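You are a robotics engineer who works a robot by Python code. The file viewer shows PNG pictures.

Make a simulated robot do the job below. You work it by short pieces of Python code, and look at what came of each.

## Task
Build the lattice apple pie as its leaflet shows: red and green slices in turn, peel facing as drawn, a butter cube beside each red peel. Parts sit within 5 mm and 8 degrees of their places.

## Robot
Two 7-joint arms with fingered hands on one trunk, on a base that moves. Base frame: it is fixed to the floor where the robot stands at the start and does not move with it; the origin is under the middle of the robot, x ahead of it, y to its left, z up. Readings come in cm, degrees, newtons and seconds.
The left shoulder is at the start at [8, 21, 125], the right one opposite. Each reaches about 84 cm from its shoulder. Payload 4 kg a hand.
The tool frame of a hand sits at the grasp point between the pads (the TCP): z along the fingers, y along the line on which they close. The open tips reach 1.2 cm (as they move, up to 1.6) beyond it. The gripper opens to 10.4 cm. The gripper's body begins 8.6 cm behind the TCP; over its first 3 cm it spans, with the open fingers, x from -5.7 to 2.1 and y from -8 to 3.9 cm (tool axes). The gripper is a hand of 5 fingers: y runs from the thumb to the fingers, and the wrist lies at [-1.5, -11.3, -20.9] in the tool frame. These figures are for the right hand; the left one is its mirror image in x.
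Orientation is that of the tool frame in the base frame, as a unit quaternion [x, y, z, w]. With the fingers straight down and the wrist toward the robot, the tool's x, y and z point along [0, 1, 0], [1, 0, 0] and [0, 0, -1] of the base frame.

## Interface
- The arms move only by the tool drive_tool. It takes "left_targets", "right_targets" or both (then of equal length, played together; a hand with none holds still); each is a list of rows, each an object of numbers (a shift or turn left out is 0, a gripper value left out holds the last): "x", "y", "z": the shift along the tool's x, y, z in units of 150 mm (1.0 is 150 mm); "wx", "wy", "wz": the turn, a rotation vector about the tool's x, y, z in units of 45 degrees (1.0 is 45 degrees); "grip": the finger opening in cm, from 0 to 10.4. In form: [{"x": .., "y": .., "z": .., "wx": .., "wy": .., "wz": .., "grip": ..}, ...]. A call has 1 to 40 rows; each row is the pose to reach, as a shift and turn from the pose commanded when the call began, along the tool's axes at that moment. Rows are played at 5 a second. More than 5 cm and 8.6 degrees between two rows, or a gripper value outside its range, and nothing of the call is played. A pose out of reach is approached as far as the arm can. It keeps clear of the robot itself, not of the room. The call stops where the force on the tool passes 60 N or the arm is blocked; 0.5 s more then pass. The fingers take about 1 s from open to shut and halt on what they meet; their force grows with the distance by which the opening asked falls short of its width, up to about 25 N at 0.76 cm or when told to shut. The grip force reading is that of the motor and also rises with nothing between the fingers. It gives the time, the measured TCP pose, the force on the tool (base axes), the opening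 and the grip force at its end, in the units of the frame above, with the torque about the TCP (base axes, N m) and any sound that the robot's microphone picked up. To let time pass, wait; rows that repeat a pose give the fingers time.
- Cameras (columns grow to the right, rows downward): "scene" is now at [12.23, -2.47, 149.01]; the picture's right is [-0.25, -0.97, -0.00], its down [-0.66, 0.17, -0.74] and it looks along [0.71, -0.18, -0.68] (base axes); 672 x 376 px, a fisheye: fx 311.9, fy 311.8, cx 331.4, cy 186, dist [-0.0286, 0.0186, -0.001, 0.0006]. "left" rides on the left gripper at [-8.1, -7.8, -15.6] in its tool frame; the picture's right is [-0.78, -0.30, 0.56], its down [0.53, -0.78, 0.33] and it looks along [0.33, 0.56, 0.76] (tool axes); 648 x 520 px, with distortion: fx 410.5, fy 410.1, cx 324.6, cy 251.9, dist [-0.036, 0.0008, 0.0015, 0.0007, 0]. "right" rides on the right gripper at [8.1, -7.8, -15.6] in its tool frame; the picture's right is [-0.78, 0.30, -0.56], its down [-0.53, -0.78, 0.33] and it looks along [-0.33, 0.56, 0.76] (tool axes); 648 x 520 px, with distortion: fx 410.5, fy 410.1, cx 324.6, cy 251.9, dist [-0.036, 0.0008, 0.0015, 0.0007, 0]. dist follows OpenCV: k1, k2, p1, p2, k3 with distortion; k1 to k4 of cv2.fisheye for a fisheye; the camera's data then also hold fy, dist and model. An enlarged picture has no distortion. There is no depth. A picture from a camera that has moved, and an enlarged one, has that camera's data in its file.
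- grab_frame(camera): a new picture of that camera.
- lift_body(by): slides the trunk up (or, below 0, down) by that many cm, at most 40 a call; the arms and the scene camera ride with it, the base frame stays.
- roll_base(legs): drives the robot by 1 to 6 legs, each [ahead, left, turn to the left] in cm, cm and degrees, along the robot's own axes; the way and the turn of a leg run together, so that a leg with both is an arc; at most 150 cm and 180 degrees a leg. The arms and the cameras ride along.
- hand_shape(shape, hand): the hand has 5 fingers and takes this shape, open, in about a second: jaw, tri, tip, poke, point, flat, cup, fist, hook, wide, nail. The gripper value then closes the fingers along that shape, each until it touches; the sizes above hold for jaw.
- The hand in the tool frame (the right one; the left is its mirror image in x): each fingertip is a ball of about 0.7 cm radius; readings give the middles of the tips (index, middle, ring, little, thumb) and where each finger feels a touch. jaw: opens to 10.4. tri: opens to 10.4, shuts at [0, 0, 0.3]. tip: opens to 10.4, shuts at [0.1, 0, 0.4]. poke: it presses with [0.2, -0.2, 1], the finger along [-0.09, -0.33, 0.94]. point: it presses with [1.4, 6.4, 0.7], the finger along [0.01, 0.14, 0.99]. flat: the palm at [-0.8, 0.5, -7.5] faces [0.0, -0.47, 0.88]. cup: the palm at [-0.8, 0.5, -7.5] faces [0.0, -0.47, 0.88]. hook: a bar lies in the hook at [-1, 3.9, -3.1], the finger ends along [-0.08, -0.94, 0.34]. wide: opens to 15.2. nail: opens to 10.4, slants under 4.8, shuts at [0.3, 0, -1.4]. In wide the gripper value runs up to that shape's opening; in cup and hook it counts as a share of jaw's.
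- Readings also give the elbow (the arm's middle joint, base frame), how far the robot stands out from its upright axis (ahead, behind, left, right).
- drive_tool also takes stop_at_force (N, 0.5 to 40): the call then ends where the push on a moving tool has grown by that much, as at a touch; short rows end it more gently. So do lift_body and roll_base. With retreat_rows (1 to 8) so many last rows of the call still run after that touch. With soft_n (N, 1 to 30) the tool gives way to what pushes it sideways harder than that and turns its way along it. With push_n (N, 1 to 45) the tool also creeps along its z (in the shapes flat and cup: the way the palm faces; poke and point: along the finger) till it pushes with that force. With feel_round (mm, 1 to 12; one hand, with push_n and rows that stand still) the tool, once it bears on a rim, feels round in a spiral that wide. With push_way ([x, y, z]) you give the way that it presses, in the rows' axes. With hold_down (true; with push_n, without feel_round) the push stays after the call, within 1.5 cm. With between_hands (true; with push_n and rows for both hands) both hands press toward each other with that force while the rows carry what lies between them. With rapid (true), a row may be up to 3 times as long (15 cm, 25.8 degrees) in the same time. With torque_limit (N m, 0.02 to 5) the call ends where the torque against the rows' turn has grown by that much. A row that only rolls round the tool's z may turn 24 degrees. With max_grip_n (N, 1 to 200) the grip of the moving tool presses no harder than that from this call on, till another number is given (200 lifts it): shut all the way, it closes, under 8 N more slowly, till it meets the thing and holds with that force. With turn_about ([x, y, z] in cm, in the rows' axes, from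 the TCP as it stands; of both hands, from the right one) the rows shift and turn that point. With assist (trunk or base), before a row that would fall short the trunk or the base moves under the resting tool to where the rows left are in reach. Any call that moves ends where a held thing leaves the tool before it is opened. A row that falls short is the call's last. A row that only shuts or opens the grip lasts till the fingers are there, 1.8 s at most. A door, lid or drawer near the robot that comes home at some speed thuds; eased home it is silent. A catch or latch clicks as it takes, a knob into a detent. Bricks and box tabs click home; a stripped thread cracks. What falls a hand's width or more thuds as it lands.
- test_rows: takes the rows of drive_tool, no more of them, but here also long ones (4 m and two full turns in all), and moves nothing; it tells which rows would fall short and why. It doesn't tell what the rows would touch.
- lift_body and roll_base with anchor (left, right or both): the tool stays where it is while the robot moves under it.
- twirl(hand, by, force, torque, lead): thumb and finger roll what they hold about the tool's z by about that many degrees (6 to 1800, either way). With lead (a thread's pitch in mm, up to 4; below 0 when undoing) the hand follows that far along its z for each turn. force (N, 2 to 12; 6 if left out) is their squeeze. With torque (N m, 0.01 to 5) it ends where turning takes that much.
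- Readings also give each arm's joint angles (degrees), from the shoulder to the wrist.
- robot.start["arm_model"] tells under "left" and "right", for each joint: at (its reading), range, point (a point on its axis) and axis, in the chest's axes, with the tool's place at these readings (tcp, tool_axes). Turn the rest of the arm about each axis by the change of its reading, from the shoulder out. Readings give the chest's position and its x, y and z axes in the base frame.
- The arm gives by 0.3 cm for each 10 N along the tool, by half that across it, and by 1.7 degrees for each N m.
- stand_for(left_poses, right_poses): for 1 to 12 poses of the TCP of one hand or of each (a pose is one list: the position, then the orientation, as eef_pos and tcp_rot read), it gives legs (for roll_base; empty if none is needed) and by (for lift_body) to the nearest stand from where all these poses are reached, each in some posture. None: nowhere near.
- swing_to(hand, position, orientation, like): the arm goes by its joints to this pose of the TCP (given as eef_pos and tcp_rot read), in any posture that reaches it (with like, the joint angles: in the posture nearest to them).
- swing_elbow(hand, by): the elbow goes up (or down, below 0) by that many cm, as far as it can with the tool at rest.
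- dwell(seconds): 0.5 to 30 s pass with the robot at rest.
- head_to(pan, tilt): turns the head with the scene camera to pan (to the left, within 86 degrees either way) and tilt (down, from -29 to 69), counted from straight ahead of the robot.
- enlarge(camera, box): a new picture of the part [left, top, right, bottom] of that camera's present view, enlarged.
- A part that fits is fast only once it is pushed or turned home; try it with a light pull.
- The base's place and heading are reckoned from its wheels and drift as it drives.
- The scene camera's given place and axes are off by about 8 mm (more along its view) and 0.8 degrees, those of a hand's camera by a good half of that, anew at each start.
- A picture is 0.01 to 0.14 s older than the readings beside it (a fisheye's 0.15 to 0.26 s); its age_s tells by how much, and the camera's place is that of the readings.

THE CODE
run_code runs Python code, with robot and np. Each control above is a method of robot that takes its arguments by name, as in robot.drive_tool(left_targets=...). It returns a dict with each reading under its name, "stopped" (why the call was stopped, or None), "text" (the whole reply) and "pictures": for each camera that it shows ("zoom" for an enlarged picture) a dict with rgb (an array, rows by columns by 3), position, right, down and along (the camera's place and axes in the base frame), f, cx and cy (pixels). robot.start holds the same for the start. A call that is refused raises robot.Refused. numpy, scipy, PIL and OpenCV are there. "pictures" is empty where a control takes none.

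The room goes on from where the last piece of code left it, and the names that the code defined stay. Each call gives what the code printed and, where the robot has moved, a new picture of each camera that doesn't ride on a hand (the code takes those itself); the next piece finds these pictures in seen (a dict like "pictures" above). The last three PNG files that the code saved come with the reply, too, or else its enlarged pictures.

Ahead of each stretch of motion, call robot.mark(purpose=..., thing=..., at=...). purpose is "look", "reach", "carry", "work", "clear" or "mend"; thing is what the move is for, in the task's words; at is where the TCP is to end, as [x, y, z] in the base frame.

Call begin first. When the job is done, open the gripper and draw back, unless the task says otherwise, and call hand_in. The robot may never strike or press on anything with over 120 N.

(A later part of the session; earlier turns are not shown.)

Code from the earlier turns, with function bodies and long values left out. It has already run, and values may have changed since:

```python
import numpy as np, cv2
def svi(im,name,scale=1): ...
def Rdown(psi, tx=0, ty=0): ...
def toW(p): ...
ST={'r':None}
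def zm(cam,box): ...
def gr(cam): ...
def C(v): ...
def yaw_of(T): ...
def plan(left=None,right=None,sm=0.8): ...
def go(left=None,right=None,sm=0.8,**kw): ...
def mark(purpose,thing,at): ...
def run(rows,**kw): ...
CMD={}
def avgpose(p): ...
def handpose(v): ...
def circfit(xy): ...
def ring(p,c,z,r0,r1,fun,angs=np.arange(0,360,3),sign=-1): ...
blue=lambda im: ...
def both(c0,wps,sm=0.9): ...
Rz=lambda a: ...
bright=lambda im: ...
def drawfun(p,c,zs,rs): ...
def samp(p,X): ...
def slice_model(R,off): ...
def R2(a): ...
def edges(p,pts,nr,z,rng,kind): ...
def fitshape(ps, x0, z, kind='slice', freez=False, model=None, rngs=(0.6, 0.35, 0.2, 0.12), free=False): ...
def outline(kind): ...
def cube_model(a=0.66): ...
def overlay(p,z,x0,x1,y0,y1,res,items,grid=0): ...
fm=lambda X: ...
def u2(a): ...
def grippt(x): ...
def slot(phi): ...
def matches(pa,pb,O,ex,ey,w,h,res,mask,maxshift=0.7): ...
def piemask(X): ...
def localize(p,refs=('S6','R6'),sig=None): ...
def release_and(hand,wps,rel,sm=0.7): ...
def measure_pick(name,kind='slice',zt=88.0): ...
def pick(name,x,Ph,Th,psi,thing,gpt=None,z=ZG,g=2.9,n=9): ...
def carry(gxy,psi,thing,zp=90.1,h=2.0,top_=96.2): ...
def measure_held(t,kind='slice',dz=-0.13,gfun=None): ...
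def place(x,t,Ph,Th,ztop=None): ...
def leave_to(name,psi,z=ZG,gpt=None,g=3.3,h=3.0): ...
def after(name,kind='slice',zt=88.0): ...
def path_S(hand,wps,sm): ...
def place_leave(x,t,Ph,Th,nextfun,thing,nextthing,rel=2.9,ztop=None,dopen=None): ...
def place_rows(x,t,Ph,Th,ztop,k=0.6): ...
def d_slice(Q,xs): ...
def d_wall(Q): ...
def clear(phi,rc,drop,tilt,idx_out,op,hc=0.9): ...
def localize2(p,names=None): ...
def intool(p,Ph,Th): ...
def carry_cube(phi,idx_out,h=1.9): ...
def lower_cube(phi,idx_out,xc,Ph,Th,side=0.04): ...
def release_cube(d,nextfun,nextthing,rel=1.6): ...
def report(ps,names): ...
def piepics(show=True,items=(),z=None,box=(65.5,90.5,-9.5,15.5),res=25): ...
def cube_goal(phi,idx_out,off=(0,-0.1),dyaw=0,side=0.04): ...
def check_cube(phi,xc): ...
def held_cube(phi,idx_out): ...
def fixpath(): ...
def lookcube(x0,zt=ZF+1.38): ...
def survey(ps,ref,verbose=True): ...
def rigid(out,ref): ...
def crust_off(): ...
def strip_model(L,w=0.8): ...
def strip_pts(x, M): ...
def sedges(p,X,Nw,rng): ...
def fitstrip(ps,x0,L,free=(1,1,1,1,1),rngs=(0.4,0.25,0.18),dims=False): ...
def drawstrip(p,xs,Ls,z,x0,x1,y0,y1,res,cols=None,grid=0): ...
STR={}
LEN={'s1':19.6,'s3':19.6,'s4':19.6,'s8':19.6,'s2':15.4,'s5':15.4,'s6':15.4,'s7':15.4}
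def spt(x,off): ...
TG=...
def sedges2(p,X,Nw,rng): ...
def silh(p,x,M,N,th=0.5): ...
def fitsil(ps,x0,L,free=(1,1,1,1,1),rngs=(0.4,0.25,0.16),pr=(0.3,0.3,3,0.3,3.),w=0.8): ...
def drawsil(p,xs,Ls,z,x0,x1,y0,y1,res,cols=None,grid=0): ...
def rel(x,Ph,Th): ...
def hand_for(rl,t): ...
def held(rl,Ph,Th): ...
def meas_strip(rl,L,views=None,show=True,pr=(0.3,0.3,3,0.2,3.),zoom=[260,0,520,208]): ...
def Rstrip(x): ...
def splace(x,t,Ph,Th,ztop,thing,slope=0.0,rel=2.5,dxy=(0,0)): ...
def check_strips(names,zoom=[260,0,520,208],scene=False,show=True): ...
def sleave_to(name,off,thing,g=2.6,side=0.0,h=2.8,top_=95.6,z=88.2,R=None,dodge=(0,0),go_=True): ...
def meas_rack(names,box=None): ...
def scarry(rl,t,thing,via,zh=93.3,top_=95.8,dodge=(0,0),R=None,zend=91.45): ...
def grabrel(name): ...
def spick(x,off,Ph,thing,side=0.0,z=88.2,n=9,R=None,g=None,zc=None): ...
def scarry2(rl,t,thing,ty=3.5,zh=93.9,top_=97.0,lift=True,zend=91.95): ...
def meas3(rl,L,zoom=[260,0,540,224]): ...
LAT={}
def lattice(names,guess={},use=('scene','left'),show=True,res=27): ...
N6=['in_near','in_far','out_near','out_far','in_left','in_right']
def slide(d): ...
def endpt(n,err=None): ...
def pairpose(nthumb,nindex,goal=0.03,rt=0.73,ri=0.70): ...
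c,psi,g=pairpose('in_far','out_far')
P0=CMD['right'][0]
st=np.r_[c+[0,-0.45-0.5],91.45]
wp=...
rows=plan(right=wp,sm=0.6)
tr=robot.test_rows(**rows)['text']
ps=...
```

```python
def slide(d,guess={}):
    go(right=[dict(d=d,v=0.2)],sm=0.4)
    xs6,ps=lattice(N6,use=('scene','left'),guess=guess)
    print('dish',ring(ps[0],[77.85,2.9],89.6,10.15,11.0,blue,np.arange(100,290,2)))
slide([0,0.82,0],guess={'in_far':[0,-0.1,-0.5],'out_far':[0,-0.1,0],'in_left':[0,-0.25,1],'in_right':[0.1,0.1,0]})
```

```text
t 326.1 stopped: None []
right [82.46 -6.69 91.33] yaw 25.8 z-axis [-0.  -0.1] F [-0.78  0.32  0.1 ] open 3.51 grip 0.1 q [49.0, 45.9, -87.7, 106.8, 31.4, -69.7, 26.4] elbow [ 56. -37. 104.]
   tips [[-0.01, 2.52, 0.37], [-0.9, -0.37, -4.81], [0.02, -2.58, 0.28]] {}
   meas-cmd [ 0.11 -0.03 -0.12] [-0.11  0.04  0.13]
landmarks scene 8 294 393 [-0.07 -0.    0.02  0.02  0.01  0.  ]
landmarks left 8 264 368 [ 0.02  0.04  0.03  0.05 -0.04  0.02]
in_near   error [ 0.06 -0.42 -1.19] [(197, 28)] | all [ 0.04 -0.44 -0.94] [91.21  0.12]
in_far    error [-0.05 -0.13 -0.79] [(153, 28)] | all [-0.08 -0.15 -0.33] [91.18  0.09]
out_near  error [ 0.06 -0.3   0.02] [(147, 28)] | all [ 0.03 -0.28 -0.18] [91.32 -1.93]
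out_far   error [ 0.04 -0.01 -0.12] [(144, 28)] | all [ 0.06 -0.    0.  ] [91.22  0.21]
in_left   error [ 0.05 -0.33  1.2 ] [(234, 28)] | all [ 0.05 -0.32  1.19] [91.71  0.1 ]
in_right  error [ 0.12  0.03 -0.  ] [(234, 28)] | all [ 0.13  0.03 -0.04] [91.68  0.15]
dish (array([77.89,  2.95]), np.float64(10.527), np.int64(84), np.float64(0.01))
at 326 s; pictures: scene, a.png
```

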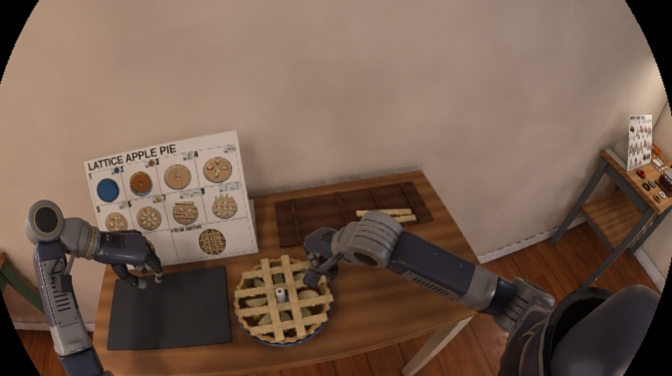

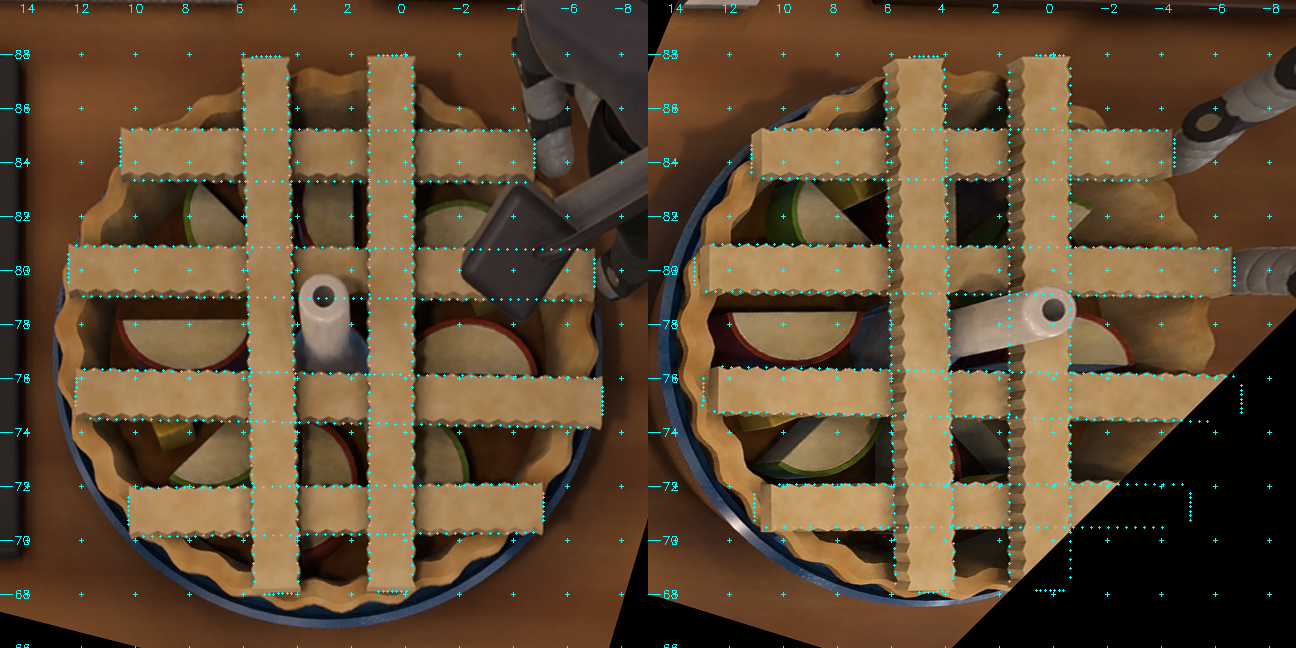

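```python
c,psi,g=pairpose('out_near','in_near',rt=0.73,ri=0.73); g-=0.15; print(c,psi,g)
P0=CMD['right'][0].copy(); st=np.r_[c+[0,-0.85],91.45]
wp=[dict(p=P0+[0,0.1,0],t=1.0),dict(p=P0+[0,0.1,0],t=0.8),dict(p=P0+[0,-0.7,0.2],v=0.8),dict(p=P0+[-1.0,-1.2,1.6],R=Rdown(19),v=1.5),dict(p=st+[0.8,-0.4,1.7],R=Rdown(psi+4)),dict(p=st+[0,0,1.0],R=Rdown(psi),v=1.0),dict(p=st,v=0.9)]
rows=plan(right=wp,sm=0.45); tr=robot.test_rows(**rows)['text']; print(len(rows['right_targets']),tr[:200])
if tr.startswith('every'):
    mark('mend','lower pastry strips',np.r_[c,91.45]); run(rows)
    xs6,ps=lattice(N6,use=('scene','left'))
    p=localize2(avgpose(gr('right'))); Ph,Th=handpose(p); print('hand',Ph,yaw_of(Th)); svi(p['rgb'],'b.png',1.4)
    tp=np.array(ST['r']['right_fingertips']); print('index',Ph+Th@tp[0],'end',endpt('in_near'),'thumb',Ph+Th@tp[4],'end',endpt('out_near'))
```

```text
[73.3  -6.55] -27.536235235416726 2.9178749106260375
14 every row is in reach
right fingertips at the last pose, as now bent (base frame): [[66.5, -36.9, 90.9], [64.0, -35.2, 96.1], [62.5, -36.0, 96.9], [61.6, -36.7, 97.5], [63.3, -33.1, 91.0]]
t 329.3 stopped: None []
right [73.07 -7.37 91.24] yaw -27.3 z-axis [-0.  -0.3] F [0.41 0.06 0.4 ] open 3.51 grip 0.0 q [35.1, 27.9, -90.4, 117.8, -9.8, -112.7, 79.2] elbow [ 54. -29.  99.]
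   tips [[-0.01, 2.52, 0.37], [-0.9, -0.37, -4.81], [0.02, -2.58, 0.28]] {}
   meas-cmd [-0.23  0.03 -0.21] [-0.32  0.01  0.28]
landmarks scene 7 248 330 [-0.07  0.03  0.04  0.02  0.   -0.03]
landmarks left 8 259 366 [ 0.02  0.05  0.03  0.03 -0.03  0.02]
in_near   error [ 0.06 -0.41 -1.18] [(124, 14)] | all [ 0.05 -0.45 -0.83] [91.21  0.16]
in_far    error [-0.04  0.02 -0.76] [(160, 28)] | all [-0.04  0.04 -0.72] [91.13 -0.79]
out_near  error [ 0.05 -0.27 -0.1 ] [(90, 14)] | all [ 0.07 -0.25  0.15] [91.28 -1.78]
out_far   error [ 0.04  0.09 -0.09] [(147, 28)] | all [0.04 0.09 0.07] [91.25  0.27]
in_left   error [ 0.05 -0.29  1.59] [(186, 28)] | all [ 0.03 -0.28  1.56] [91.72 -0.01]
in_right  error [0.1  0.08 0.18] [(191, 21)] | all [0.12 0.08 0.15] [91.7   0.19]
landmarks right 6 147 202 [-0.05 -0.1  -0.19 -0.03  0.02  0.05]
hand [73.19 -7.3  91.48] -27.264347663624854
index [75.43 -8.47 91.11] end [75.31 -7.31] thumb [70.91 -6.11 91.19] end [71.27 -5.07]
at 329 s; pictures: scene, a.png, b.png
```

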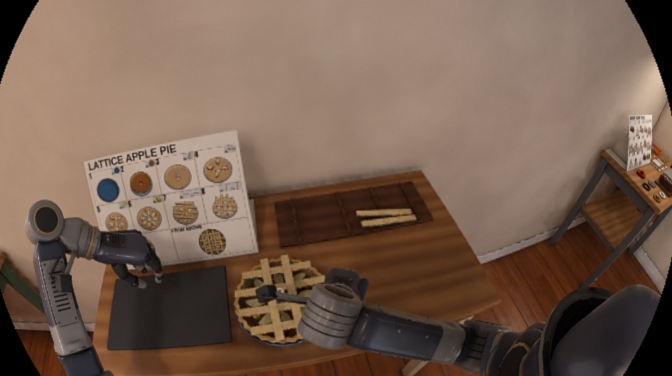

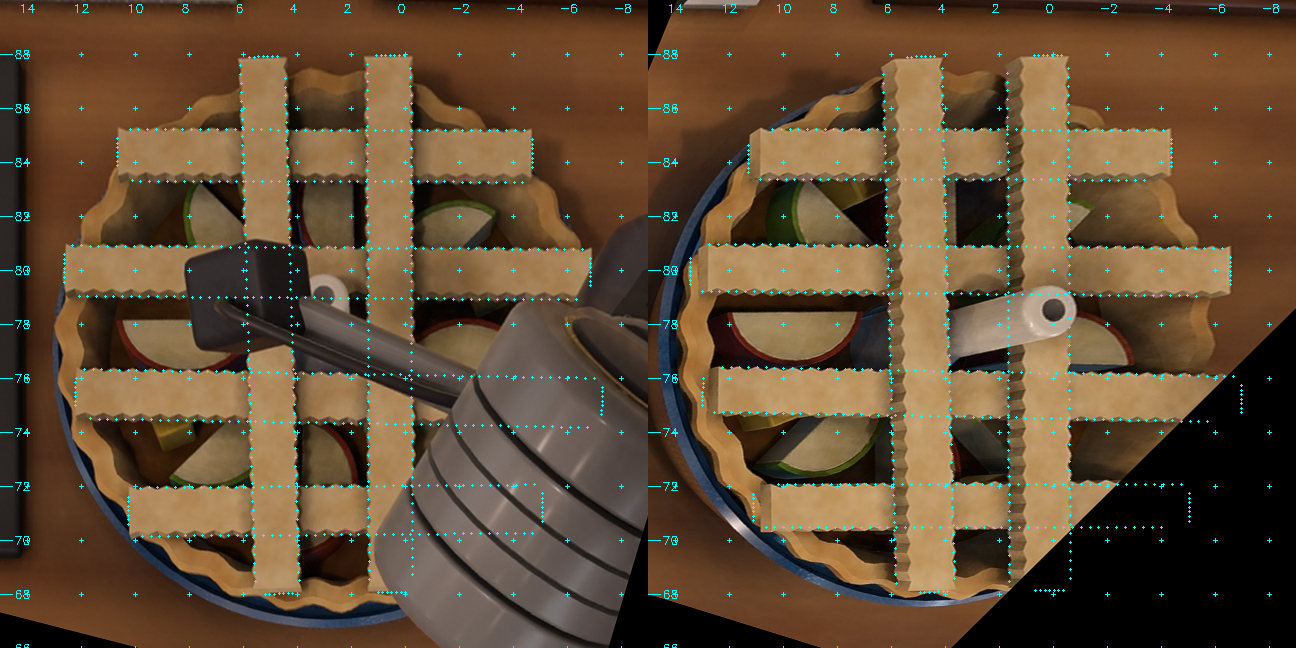

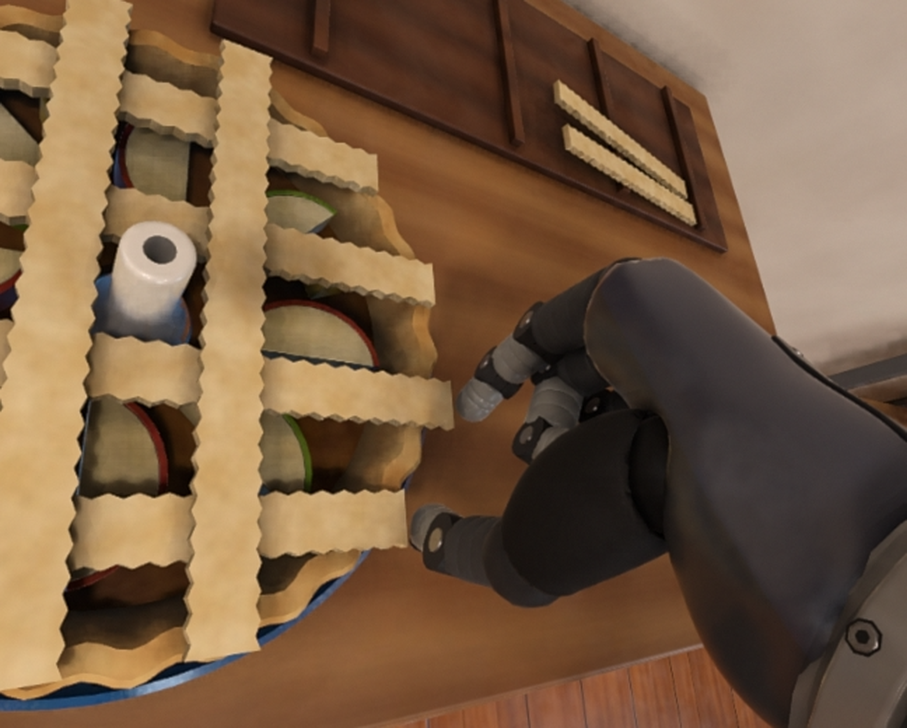

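```python
y0=yaw_of(CMD['right'][1])
go(right=[dict(d=[0.1,0.2,0],R=Rdown(y0+3.5),v=0.2,w=2.5),dict(d=[0,0.52,0],v=0.2)],sm=0.4)
xs6,ps=lattice(N6,use=('scene','left','right'),guess={'in_near':[0.05,-0.05,-1],'out_near':[0.05,0,0],'in_left':[0,-0.15,0],'in_right':[0.1,0.2,-1]},res=22)
```

```text
t 330.6 stopped: None []
right [73.37 -6.9  91.32] yaw -24.1 z-axis [-0.2 -0.5] F [ 0.25 -0.33 -0.3 ] open 3.51 grip 0.1 q [35.4, 29.1, -91.5, 117.7, -8.1, -111.0, 78.2] elbow [ 54. -29.  99.]
   tips [[-0.01, 2.52, 0.37], [-0.9, -0.37, -4.81], [0.02, -2.58, 0.28]] {}
   meas-cmd [-0.03 -0.22 -0.13] [-0.48  0.17 -0.03]
landmarks scene 8 250 350 [-0.07  0.04  0.05  0.01 -0.   -0.04]
landmarks left 8 254 361 [ 0.02  0.05  0.04  0.03 -0.02 -0.01]
landmarks right 7 187 249 [ 0.01 -0.01 -0.12  0.01  0.01  0.04]
in_near   error [ 0.04 -0.18 -1.22] [(128, 14)] | all [ 0.07 -0.17 -0.96] [91.14 -0.48]
in_far    error [-0.04  0.03 -0.82] [(163, 14)] | all [-0.04  0.03 -0.82] [91.13 -0.79]
out_near  error [ 0.05 -0.19 -0.06] [(93, 14)] | all [ 0.08 -0.15  0.26] [91.16 -0.9 ]
out_far   error [ 0.04  0.09 -0.1 ] [(148, 28)] | all [0.03 0.09 0.12] [91.25  0.31]
in_left   error [ 0.04 -0.26  1.26] [(188, 28)] | all [ 0.03 -0.26  1.17] [91.71 -0.12]
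in_right  error [ 0.1  0.1 -0.1] [(195, 22)] | all [ 0.09  0.09 -0.04] [91.69 -0.12]
at 331 s; pictures: scene, a.png
```

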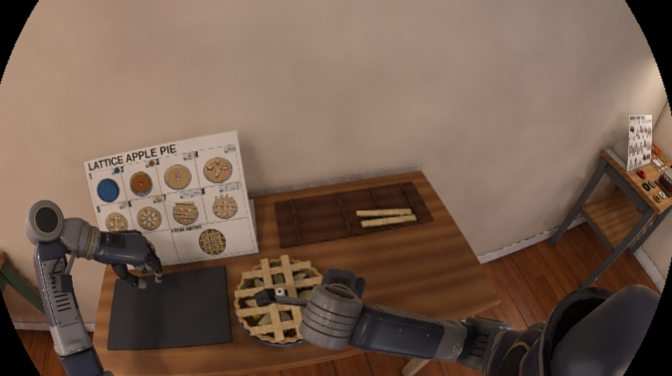

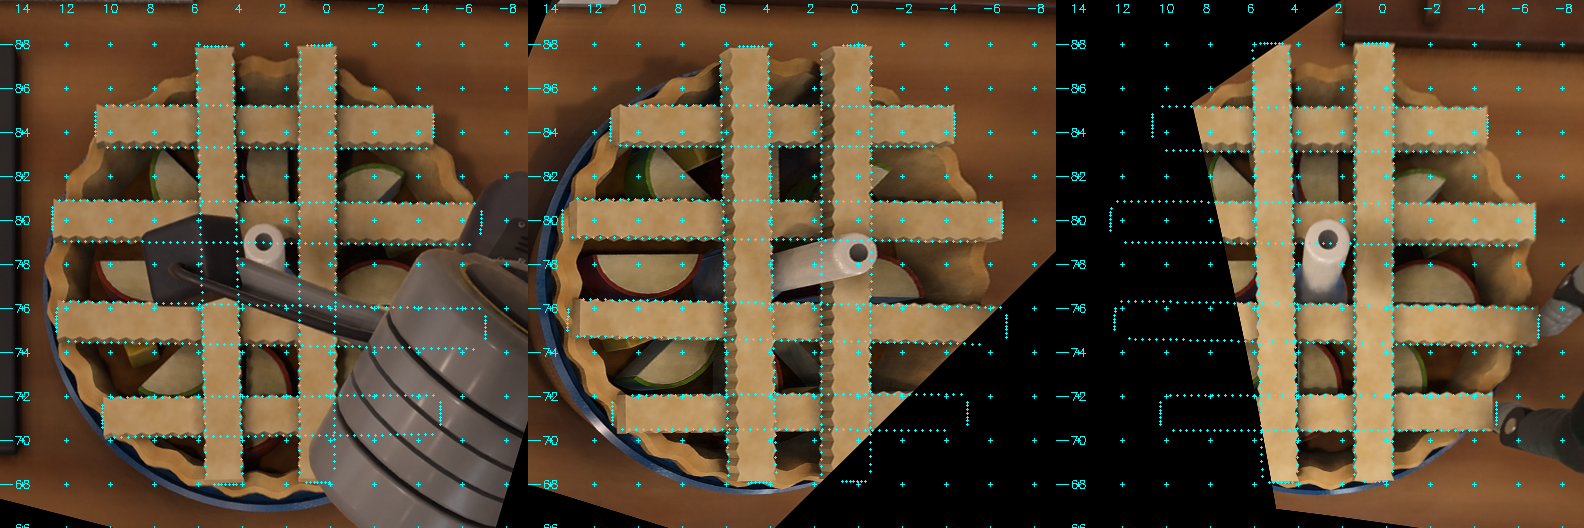

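```python
go(right=[dict(d=[0,0.22,0],v=0.15)],sm=0.4)
xs6,ps=lattice(N6,use=('scene','left','right'),guess={'in_near':[0.05,0.0,-1],'out_near':[0.05,0,0],'in_left':[0,-0.2,0.5],'in_right':[0.1,0.15,-0.5]},res=22)
```

```text
t 331.7 stopped: None []
right [73.39 -6.7  91.39] yaw -24.2 z-axis [-0.2 -0.5] F [ 0.31 -0.74  0.8 ] open 3.51 grip 0.0 q [34.3, 29.1, -90.7, 117.4, -8.2, -111.3, 78.4] elbow [ 54. -29.  99.]
   tips [[-0.01, 2.52, 0.37], [-0.9, -0.37, -4.81], [0.02, -2.58, 0.28]] {}
   meas-cmd [-0.01 -0.25 -0.06] [-0.48  0.17 -0.14]
landmarks scene 8 254 343 [-0.07  0.03  0.03  0.02 -0.01 -0.05]
landmarks left 8 260 374 [ 0.02  0.05  0.03  0.03 -0.03 -0.01]
landmarks right 7 196 266 [-0.05 -0.01 -0.19  0.01  0.02  0.03]
in_near   error [ 0.03  0.1  -1.22] [(123, 14)] | all [ 0.07  0.11 -0.89] [91.15 -0.45]
in_far    error [-0.04  0.03 -0.84] [(160, 14)] | all [-0.04  0.03 -0.81] [91.13 -0.79]
out_near  error [0.07 0.11 0.05] [(93, 14)] | all [0.08 0.11 0.39] [91.21 -0.52]
out_far   error [ 0.04  0.09 -0.12] [(147, 28)] | all [0.03 0.09 0.06] [91.25  0.25]
in_left   error [ 0.03 -0.2   0.44] [(198, 28)] | all [ 0.04 -0.21  0.46] [91.71 -0.03]
in_right  error [ 0.09  0.17 -0.91] [(191, 18)] | all [ 0.1   0.15 -0.72] [91.7  -0.02]
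at 332 s; pictures: scene, a.png
```

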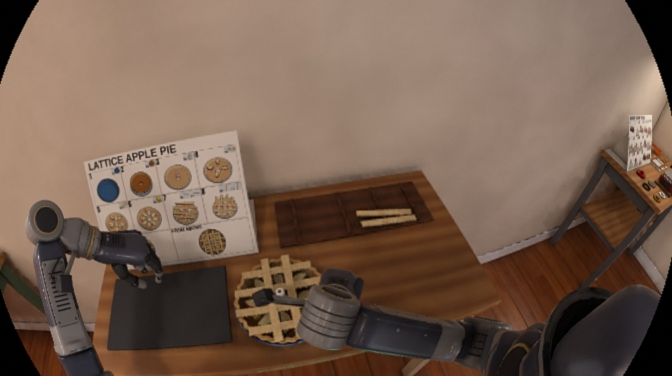

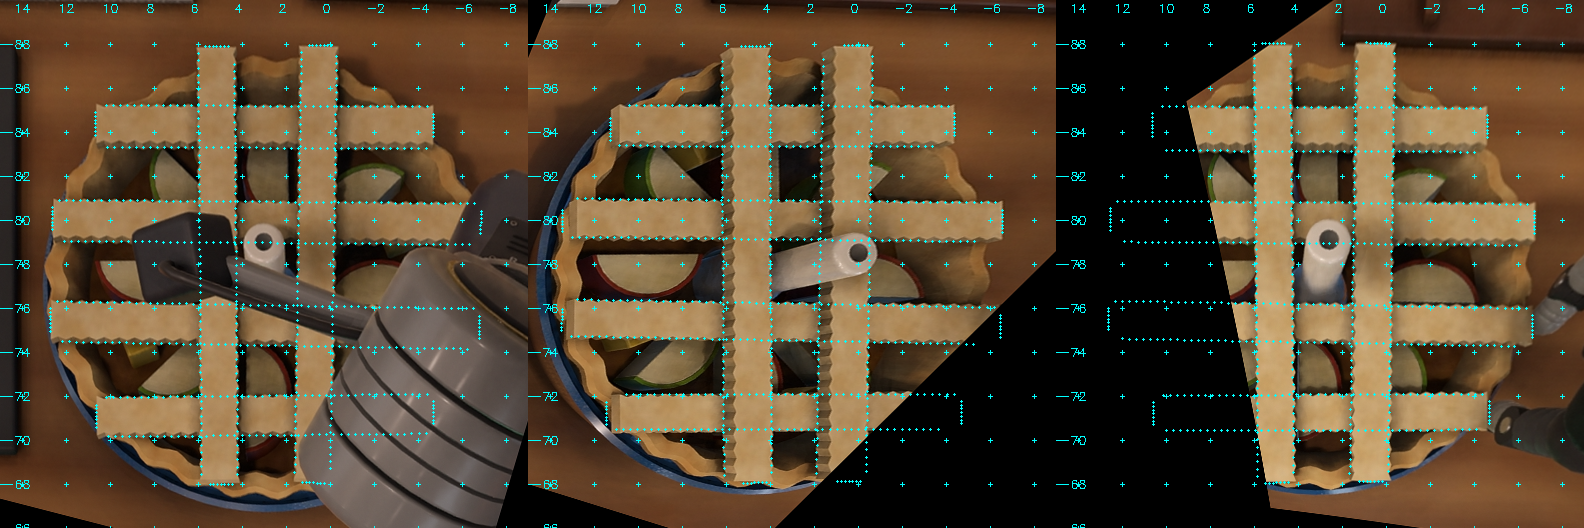

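```python
PCS2=np.array([77.87,2.94])
x=STR['s6']; gp=np.r_[spt(x,-0.35)-0.22*u2(x[2]),88.05]; R=Rdown(x[2],0,5)
P0=CMD['right'][0].copy()
wp=[dict(p=P0+[0,-1.0,0.3],v=1.0),dict(p=P0+[1.0,-2.8,2.2],R=Rdown(-22),v=2.2),dict(p=gp+[-1.5,1.2,5.0],R=R,g=1.9),dict(p=gp+[0,0,2.8],v=1.5)]
rows=plan(right=wp,sm=0.6); tr=robot.test_rows(**rows)['text']; print(len(rows['right_targets']),tr[:200])
if tr.startswith('every'):
    mark('reach','short pastry strip',gp); run(rows)
    xs,Ph,Th=meas_rack(['s6','s5'])
    sc=C(zm('scene',[345,180,425,235])); q=C(avgpose(gr('right')))
    for k in ('s6','s5'): print(k,fitstrip([sc,q],STR[k],LEN[k]))
    xs6,ps=lattice(N6)
```

```text
14 every row is in reach
right fingertips at the last pose, as now bent (base frame): [[78.7, -63.5, 90.5], [75.5, -63.5, 95.6], [74.6, -64.9, 96.2], [74.0, -65.9, 96.7], [74.2, -61.4, 90.6]]
t 335.3 stopped: None []
right [ 94.48 -28.62  90.87] yaw -1.9 z-axis [0.1 4.7] F [-0.36  0.61 -0.1 ] open 2.21 grip 0.0 q [56.8, 53.2, -72.2, 79.4, 43.8, -60.7, 18.3] elbow [ 55. -40. 107.]
   tips [[0.17, 1.62, 0.41], [-0.85, -0.47, -4.7], [-0.02, -1.78, 0.3]] {}
   meas-cmd [-0.   -0.26  0.02] [-0.29  0.12  0.09]
hand [ 94.51 -28.62  90.9 ] -1.900164746806911
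s6 [ 94.72 -27.98  -1.74  87.88   4.92] was [ 94.72 -28.02  -2.01  87.88   4.92] [(125, 14)]
s5 [ 97.67 -27.8   -7.38  87.94   5.1 ] was [ 97.64 -27.79  -7.32  87.94   5.1 ] [(142, 14)]
s6 (array([ 94.73, -27.97,  -2.29,  87.86,   4.25]), [(162, 28), (126, 14)])
s5 (array([ 97.72, -27.77,  -8.06,  87.88,   4.22]), [(146, 28), (143, 14)])
landmarks scene 8 311 396 [-0.07 -0.    0.01  0.02  0.01  0.  ]
landmarks left 8 260 379 [ 0.06  0.05  0.02  0.03 -0.04  0.  ]
in_near   error [ 0.07  0.13 -1.01] [(198, 28)] | all [ 0.04  0.15 -1.08] [91.23 -0.78]
in_far    error [-0.04 -0.01 -0.75] [(187, 28)] | all [-0.03  0.01 -0.75] [91.11 -0.79]
out_near  error [ 0.06  0.15 -0.06] [(148, 28)] | all [0.06 0.13 0.34] [91.28 -0.44]
out_far   error [ 0.05  0.09 -0.01] [(148, 28)] | all [0.04 0.09 0.09] [91.25  0.27]
in_left   error [ 0.04 -0.19  0.44] [(234, 28)] | all [ 0.03 -0.19  0.43] [91.72 -0.07]
in_right  error [ 0.12  0.15 -0.71] [(234, 28)] | all [ 0.12  0.15 -0.79] [91.69  0.08]
at 335 s; pictures: scene, b.png, a.png
```

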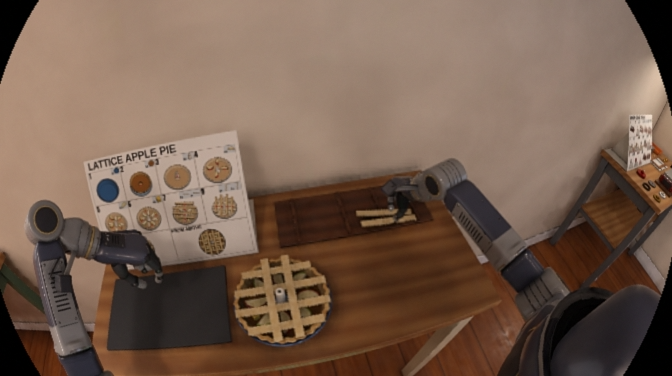

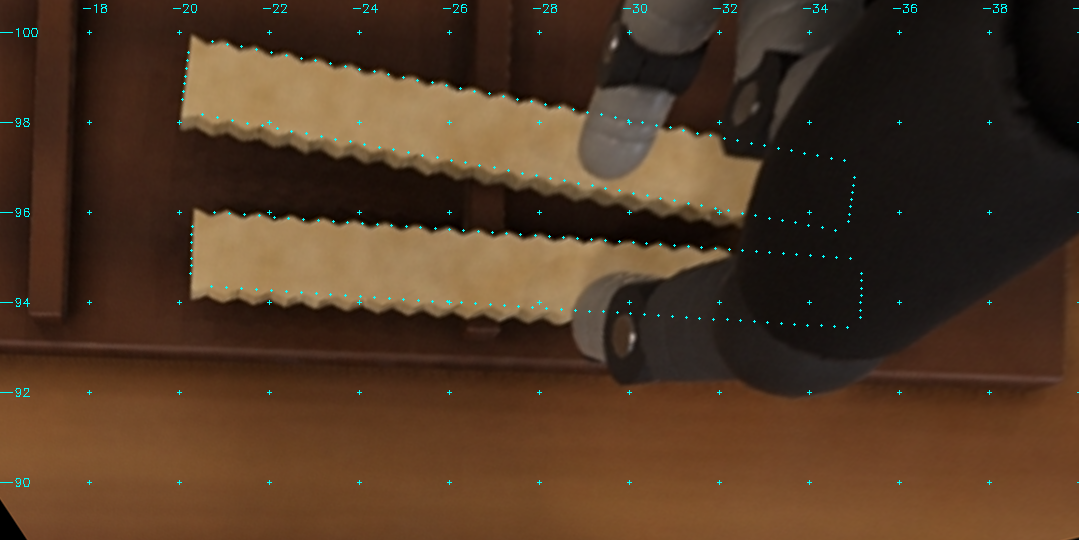

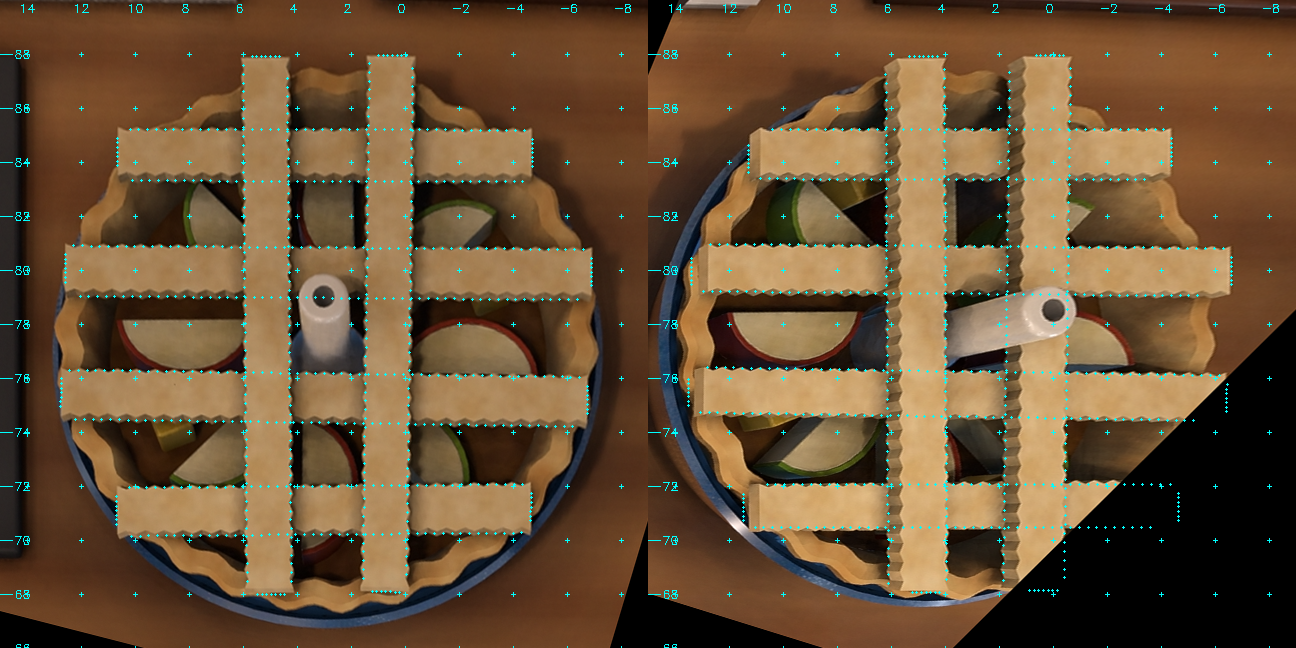

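```python
STR['s6']=np.array([94.72,-27.98,-1.9,87.86,4.5]); STR['s5']=np.array([97.69,-27.79,-7.6,87.9,4.6])
ok=spick(STR['s6'],-0.55,Ph,'short pastry strip',side=-0.22,n=9,z=88.02,R=Rdown(-1.9,0,5))
p=avgpose(gr('right')); q=C(p); Ph,Th=handpose(p); print(Ph); sc=C(zm('scene',[345,180,425,235]))
for k in ('s6','s5'): STR[k],info=fitstrip([sc,q],STR[k],LEN[k],rngs=(0.6,0.4,0.25,0.18)); print(k,STR[k],info)
rl=rel(STR['s6'],Ph,Th); print(rl)
svi(p['rgb'],'a.png',1.3); svi(np.vstack([drawstrip(a,[STR['s5'],STR['s6']],[15.4]*2,87.9,91,101,-40,-16,40,grid=2) for a in (q,sc)]),'b.png')
```

```text
t 337.7 stopped: None []
right [ 94.51 -28.23  88.07] yaw -1.9 z-axis [0.1 4.7] F [-0.82  0.42  0.1 ] open 1.71 grip 9.0 q [56.4, 50.2, -73.2, 76.9, 41.6, -57.2, 17.5] elbow [ 54. -39. 105.]
   tips [[0.08, 1.33, 0.35], [-0.91, -0.42, -5.26], [0.1, -1.36, 0.12]] {'right_touch': [[0.11, 0.87, 0.3], None, None, None, [0.03, -0.93, 0.22]]}
   meas-cmd [0.03 0.29 0.05] [-0.29  0.12 -0.03]
PICK OK
[ 94.54 -28.27  88.06]
s6 [ 94.58 -27.98  -1.16  88.02   4.98] [(143, 28), (118, 14)]
s5 [ 98.18 -27.84  -4.82  87.81   3.9 ] [(111, 20), (107, 14)]
[ 0.03  0.28  0.76 -0.04  4.98]
at 338 s; pictures: scene, a.png, b.png
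```

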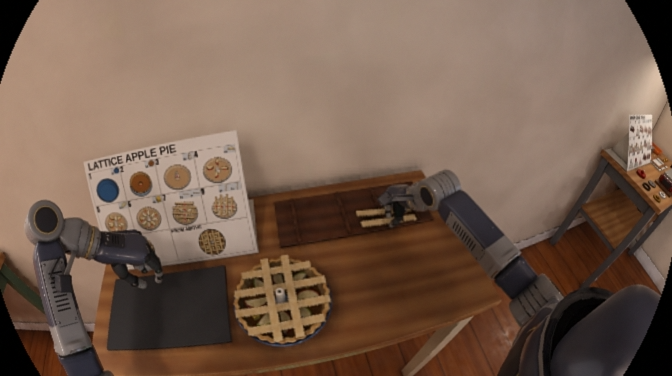

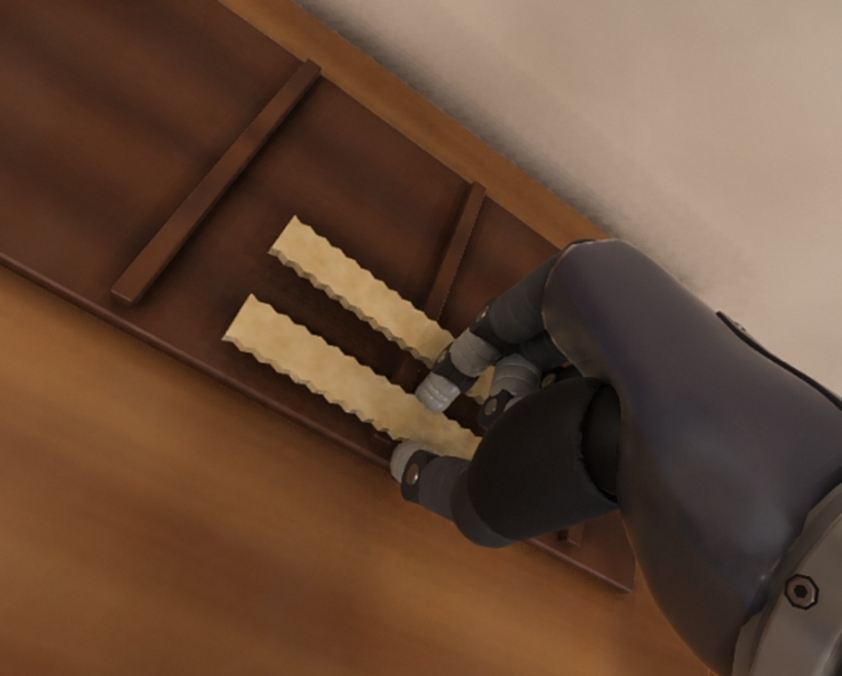

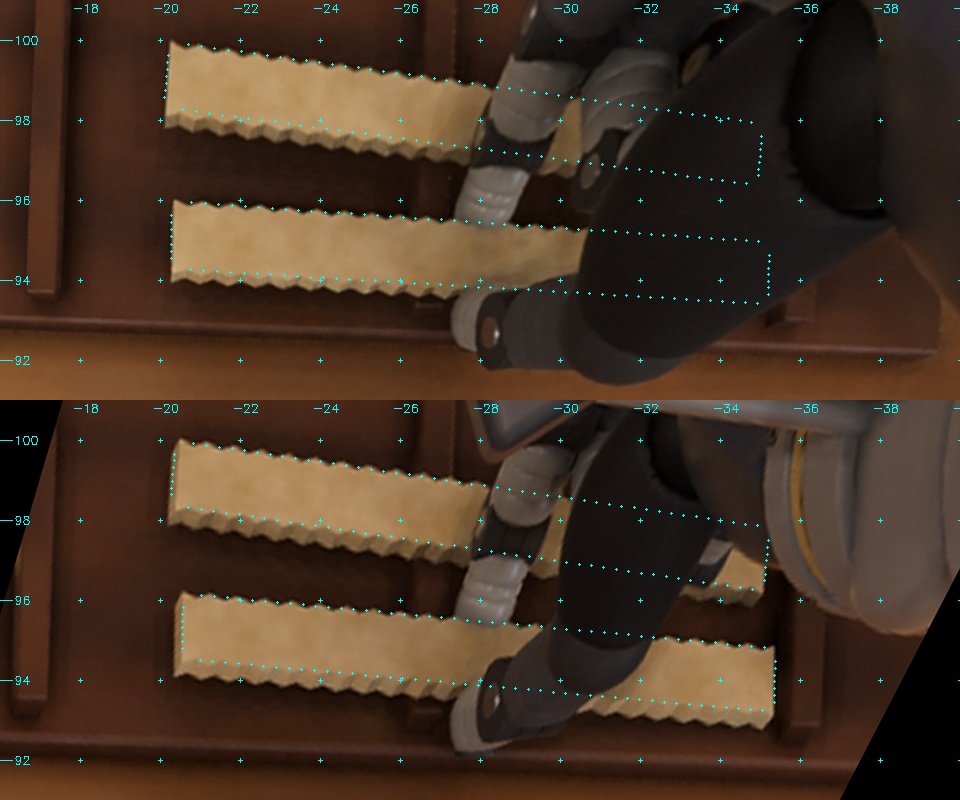

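```python
rl[4]=0
if ok and scarry2(rl,TG['out_left']+[0.02,0.03,0],'short pastry strip',ty=0.0,zh=93.8,lift=True,top_=96.5):
    x,Ph,Th=meas3(rl,15.4,zoom=[260,0,540,224])
```

```text
23 every row is in reach
right fingertips at the last pose, as now bent (base frame): [[76.4, -19.7, 93.3], [76.6, -21.7, 98.8], [78.0, -22.6, 99.6], [78.9, -23.1, 100.2], [75.4, -22.2, 93.4]]
t 343.5 stopped: None []
right [78.08  9.62 93.69] yaw 89.1 z-axis [ 0.1 -0.5] F [ 0.67 -0.05  0.  ] open 1.7 grip 9.0 q [17.6, 60.1, -78.5, 85.8, 76.0, -65.1, -29.2] elbow [ 67. -29. 110.]
   tips [[0.08, 1.33, 0.35], [-0.8, -0.25, -5.9], [0.1, -1.36, 0.12]] {'right_touch': [[0.16, 0.95, 0.29], None, None, None, [0.0, -0.86, 0.18]]}
   meas-cmd [-0.08  0.1  -0.11] [-0.45 -0.09 -0.17]
landmarks right 5 197 281 [ 0.17 -0.09  0.15 -0.02 -0.04 -0.  ]
landmarks left 7 131 243 [ 0.02  0.09  0.01  0.03  0.02 -0.03]
landmarks scene 6 225 293 [-0.06 -0.02 -0.06  0.02  0.02  0.01]
hand [78.28  9.85 93.71] 89.16439287134648 expected [78.    9.88 89.92 93.67  0.  ]
right only (array([77.99,  9.84, 89.65, 93.67,  0.  ]), [(109, 14)])
all [78.    9.85 89.39 93.66 -0.21] [(109, 14), (145, 28), (131, 14)] rel [-0.    0.29  0.23 -0.05 -0.21]
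at 343 s; pictures: scene, a.png
```

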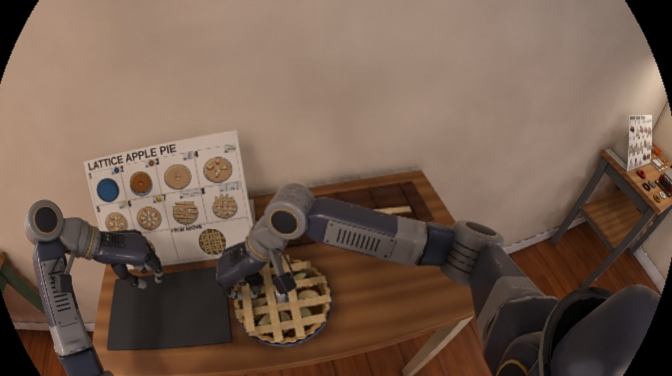

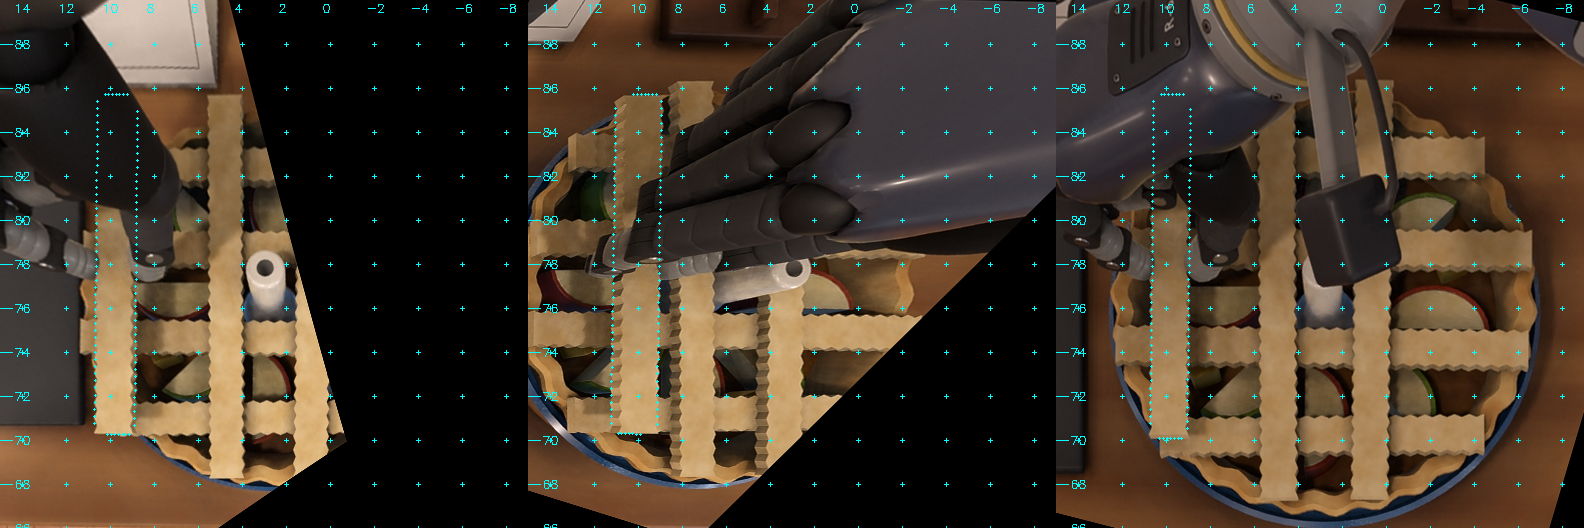

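```python
splace(x,TG['out_left']+[0.0,0.05,0.2],Ph,Th,91.88,'short pastry strip',slope=0.0,rel=2.3)
N7=N6+['out_left']; xs7,ps=lattice(N7,use=('scene','left','right'),res=22)
```

```text
hand to [78.15  9.58 91.93]
t 345.6 stopped: None []
right [77.96  9.37 91.67] yaw 90.0 z-axis [ 0.  -0.1] F [-0.23  0.55 -0.2 ] open 2.42 grip 0.1 q [18.3, 57.6, -79.7, 84.5, 75.4, -63.7, -32.4] elbow [ 66. -29. 109.]
   tips [[0.08, 1.76, 0.38], [-0.77, -0.25, -5.45], [0.0, -1.86, 0.22]] {}
   meas-cmd [-0.19 -0.21 -0.26] [-0.11 -0.24 -0.04]
landmarks scene 7 213 294 [-0.05 -0.02 -0.02  0.01  0.01  0.  ]
landmarks left 6 89 173 [ 0.03  0.09 -0.01  0.03  0.01 -0.01]
landmarks right 5 133 199 [ 0.13  0.02  0.04  0.   -0.03  0.01]
in_near   error [ 0.08  0.14 -1.03] [(179, 28)] | all [ 0.01  0.15 -1.07] [91.3  -0.65]
in_far    error [ 0.04 -0.05 -1.39] [(108, 14)] | all [-0.19  0.07 -1.73] [91.41 -2.24]
out_near  error [0.05 0.15 0.08] [(139, 28)] | all [0.04 0.13 0.68] [91.29 -0.22]
out_far   error [0.03 0.1  0.29] [(69, 14)] | all [0.07 0.09 0.09] [91.23  0.43]
in_left   error [ 0.07 -0.22  0.08] [(191, 15)] | all [ 0.06 -0.2   0.23] [91.7   0.17]
in_right  error [ 0.13  0.12 -1.  ] [(159, 15)] | all [ 0.13  0.14 -1.04] [91.68  0.25]
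out_left  error [-0.08  0.04  0.39] [(132, 14)] | all [0.02 0.03 0.14] [91.73  0.2 ]
at 346 s; pictures: scene, a.png
```

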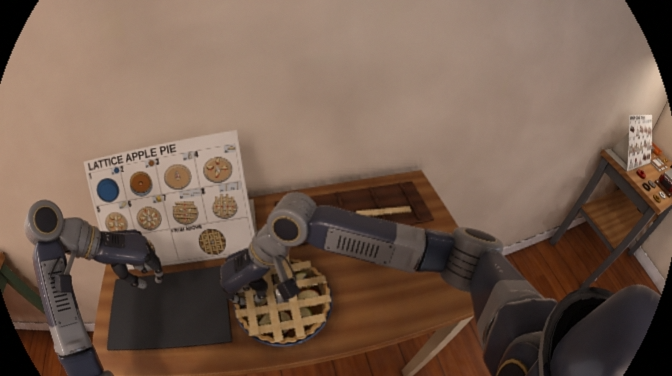

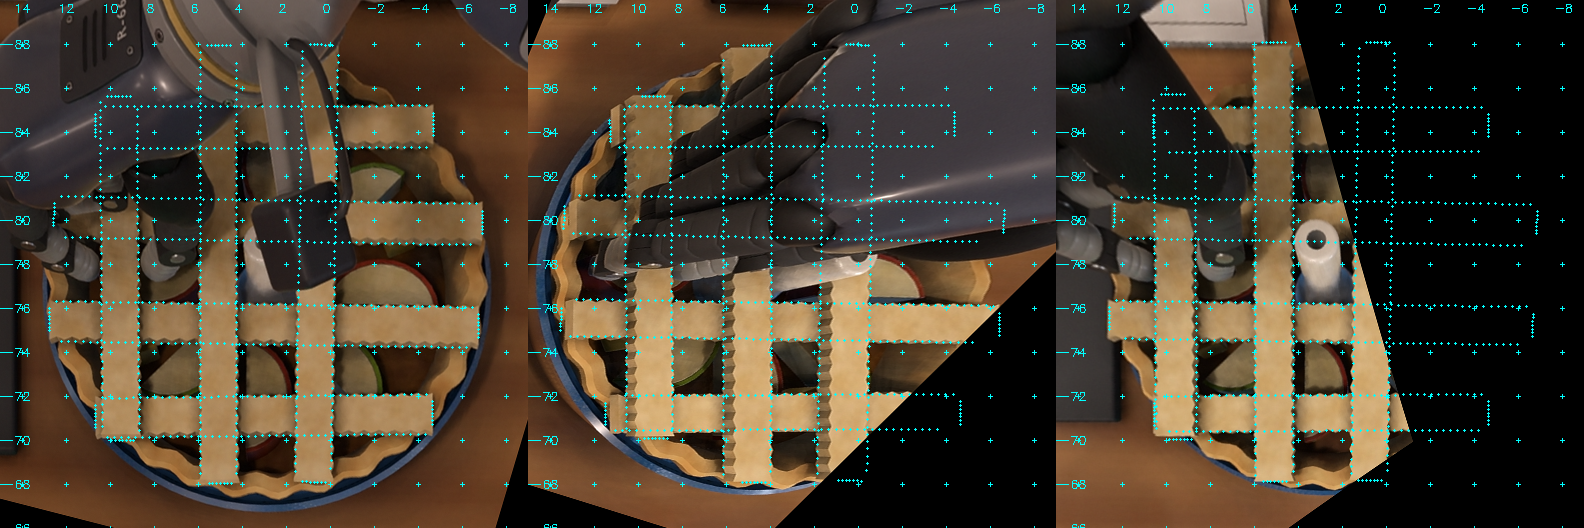

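```python
STR['s5']=np.array([98.18,-27.84,-4.8,87.88,4.5])
if sleave_to('s5',-0.6,'short pastry strip',g=2.8,side=0.0,dodge=np.array([0.3,0]),top_=96.2,z=88.05,R=Rdown(-4.8,0,5)):
    xs,Ph,Th=meas_rack(['s5'])
    sc=C(zm('scene',[345,180,425,235])); q=C(avgpose(gr('right'))); print(fitstrip([sc,q],xs[0],15.4))
    xs7,ps=lattice(N7)
```

```text
18 every row is in reach
right fingertips at the last pose, as now bent (base frame): [[81.2, -64.7, 90.5], [78.8, -64.9, 96.3], [77.7, -66.3, 96.9], [77.0, -67.4, 97.4], [78.0, -63.1, 90.7]]
t 350.4 stopped: None []
right [ 97.92 -28.73  91.08] yaw -4.4 z-axis [0.5 4.8] F [ 0.43 -0.25  0.  ] open 2.7 grip 0.0 q [50.2, 56.1, -69.7, 71.4, 43.8, -58.7, 20.6] elbow [ 57. -39. 108.]
   tips [[0.01, 2.17, 0.38], [-0.83, -0.25, -4.7], [0.0, -2.23, 0.31]] {}
   meas-cmd [-0.21 -0.29  0.23] [-0.14 -0.16  0.38]
hand [ 97.92 -28.72  91.06] -4.459176591630373
s5 [ 98.19 -27.86  -3.81  87.88   4.5 ] was [ 98.18 -27.84  -4.8   87.88   4.5 ] [(134, 14)]
(array([ 98.21, -27.86,  -4.07,  87.81,   4.5 ]), [(160, 28), (134, 14)])
landmarks scene 8 274 369 [-0.06 -0.    0.    0.02 -0.   -0.  ]
landmarks left 8 183 320 [ 0.02  0.    0.02  0.02 -0.01  0.02]
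in_near   error [ 0.07  0.13 -1.05] [(179, 28)] | all [ 0.03  0.14 -1.06] [91.25 -0.59]
in_far    error [-0.04 -0.01 -0.79] [(168, 28)] | all [-0.03  0.01 -0.82] [91.11 -0.77]
out_near  error [0.05 0.15 0.1 ] [(139, 28)] | all [0.04 0.13 0.71] [91.28 -0.16]
out_far   error [0.05 0.09 0.  ] [(128, 28)] | all [0.04 0.09 0.02] [91.25  0.28]
in_left   error [ 0.04 -0.19  0.42] [(234, 28)] | all [ 0.02 -0.19  0.41] [91.71 -0.08]
in_right  error [ 0.12  0.15 -0.7 ] [(234, 28)] | all [ 0.12  0.15 -0.82] [91.68  0.09]
out_left  error [-0.01  0.03  0.33] [(184, 28)] | all [-0.    0.02  0.28] [91.73  0.02]
at 350 s; pictures: scene, b.png, a.png
```

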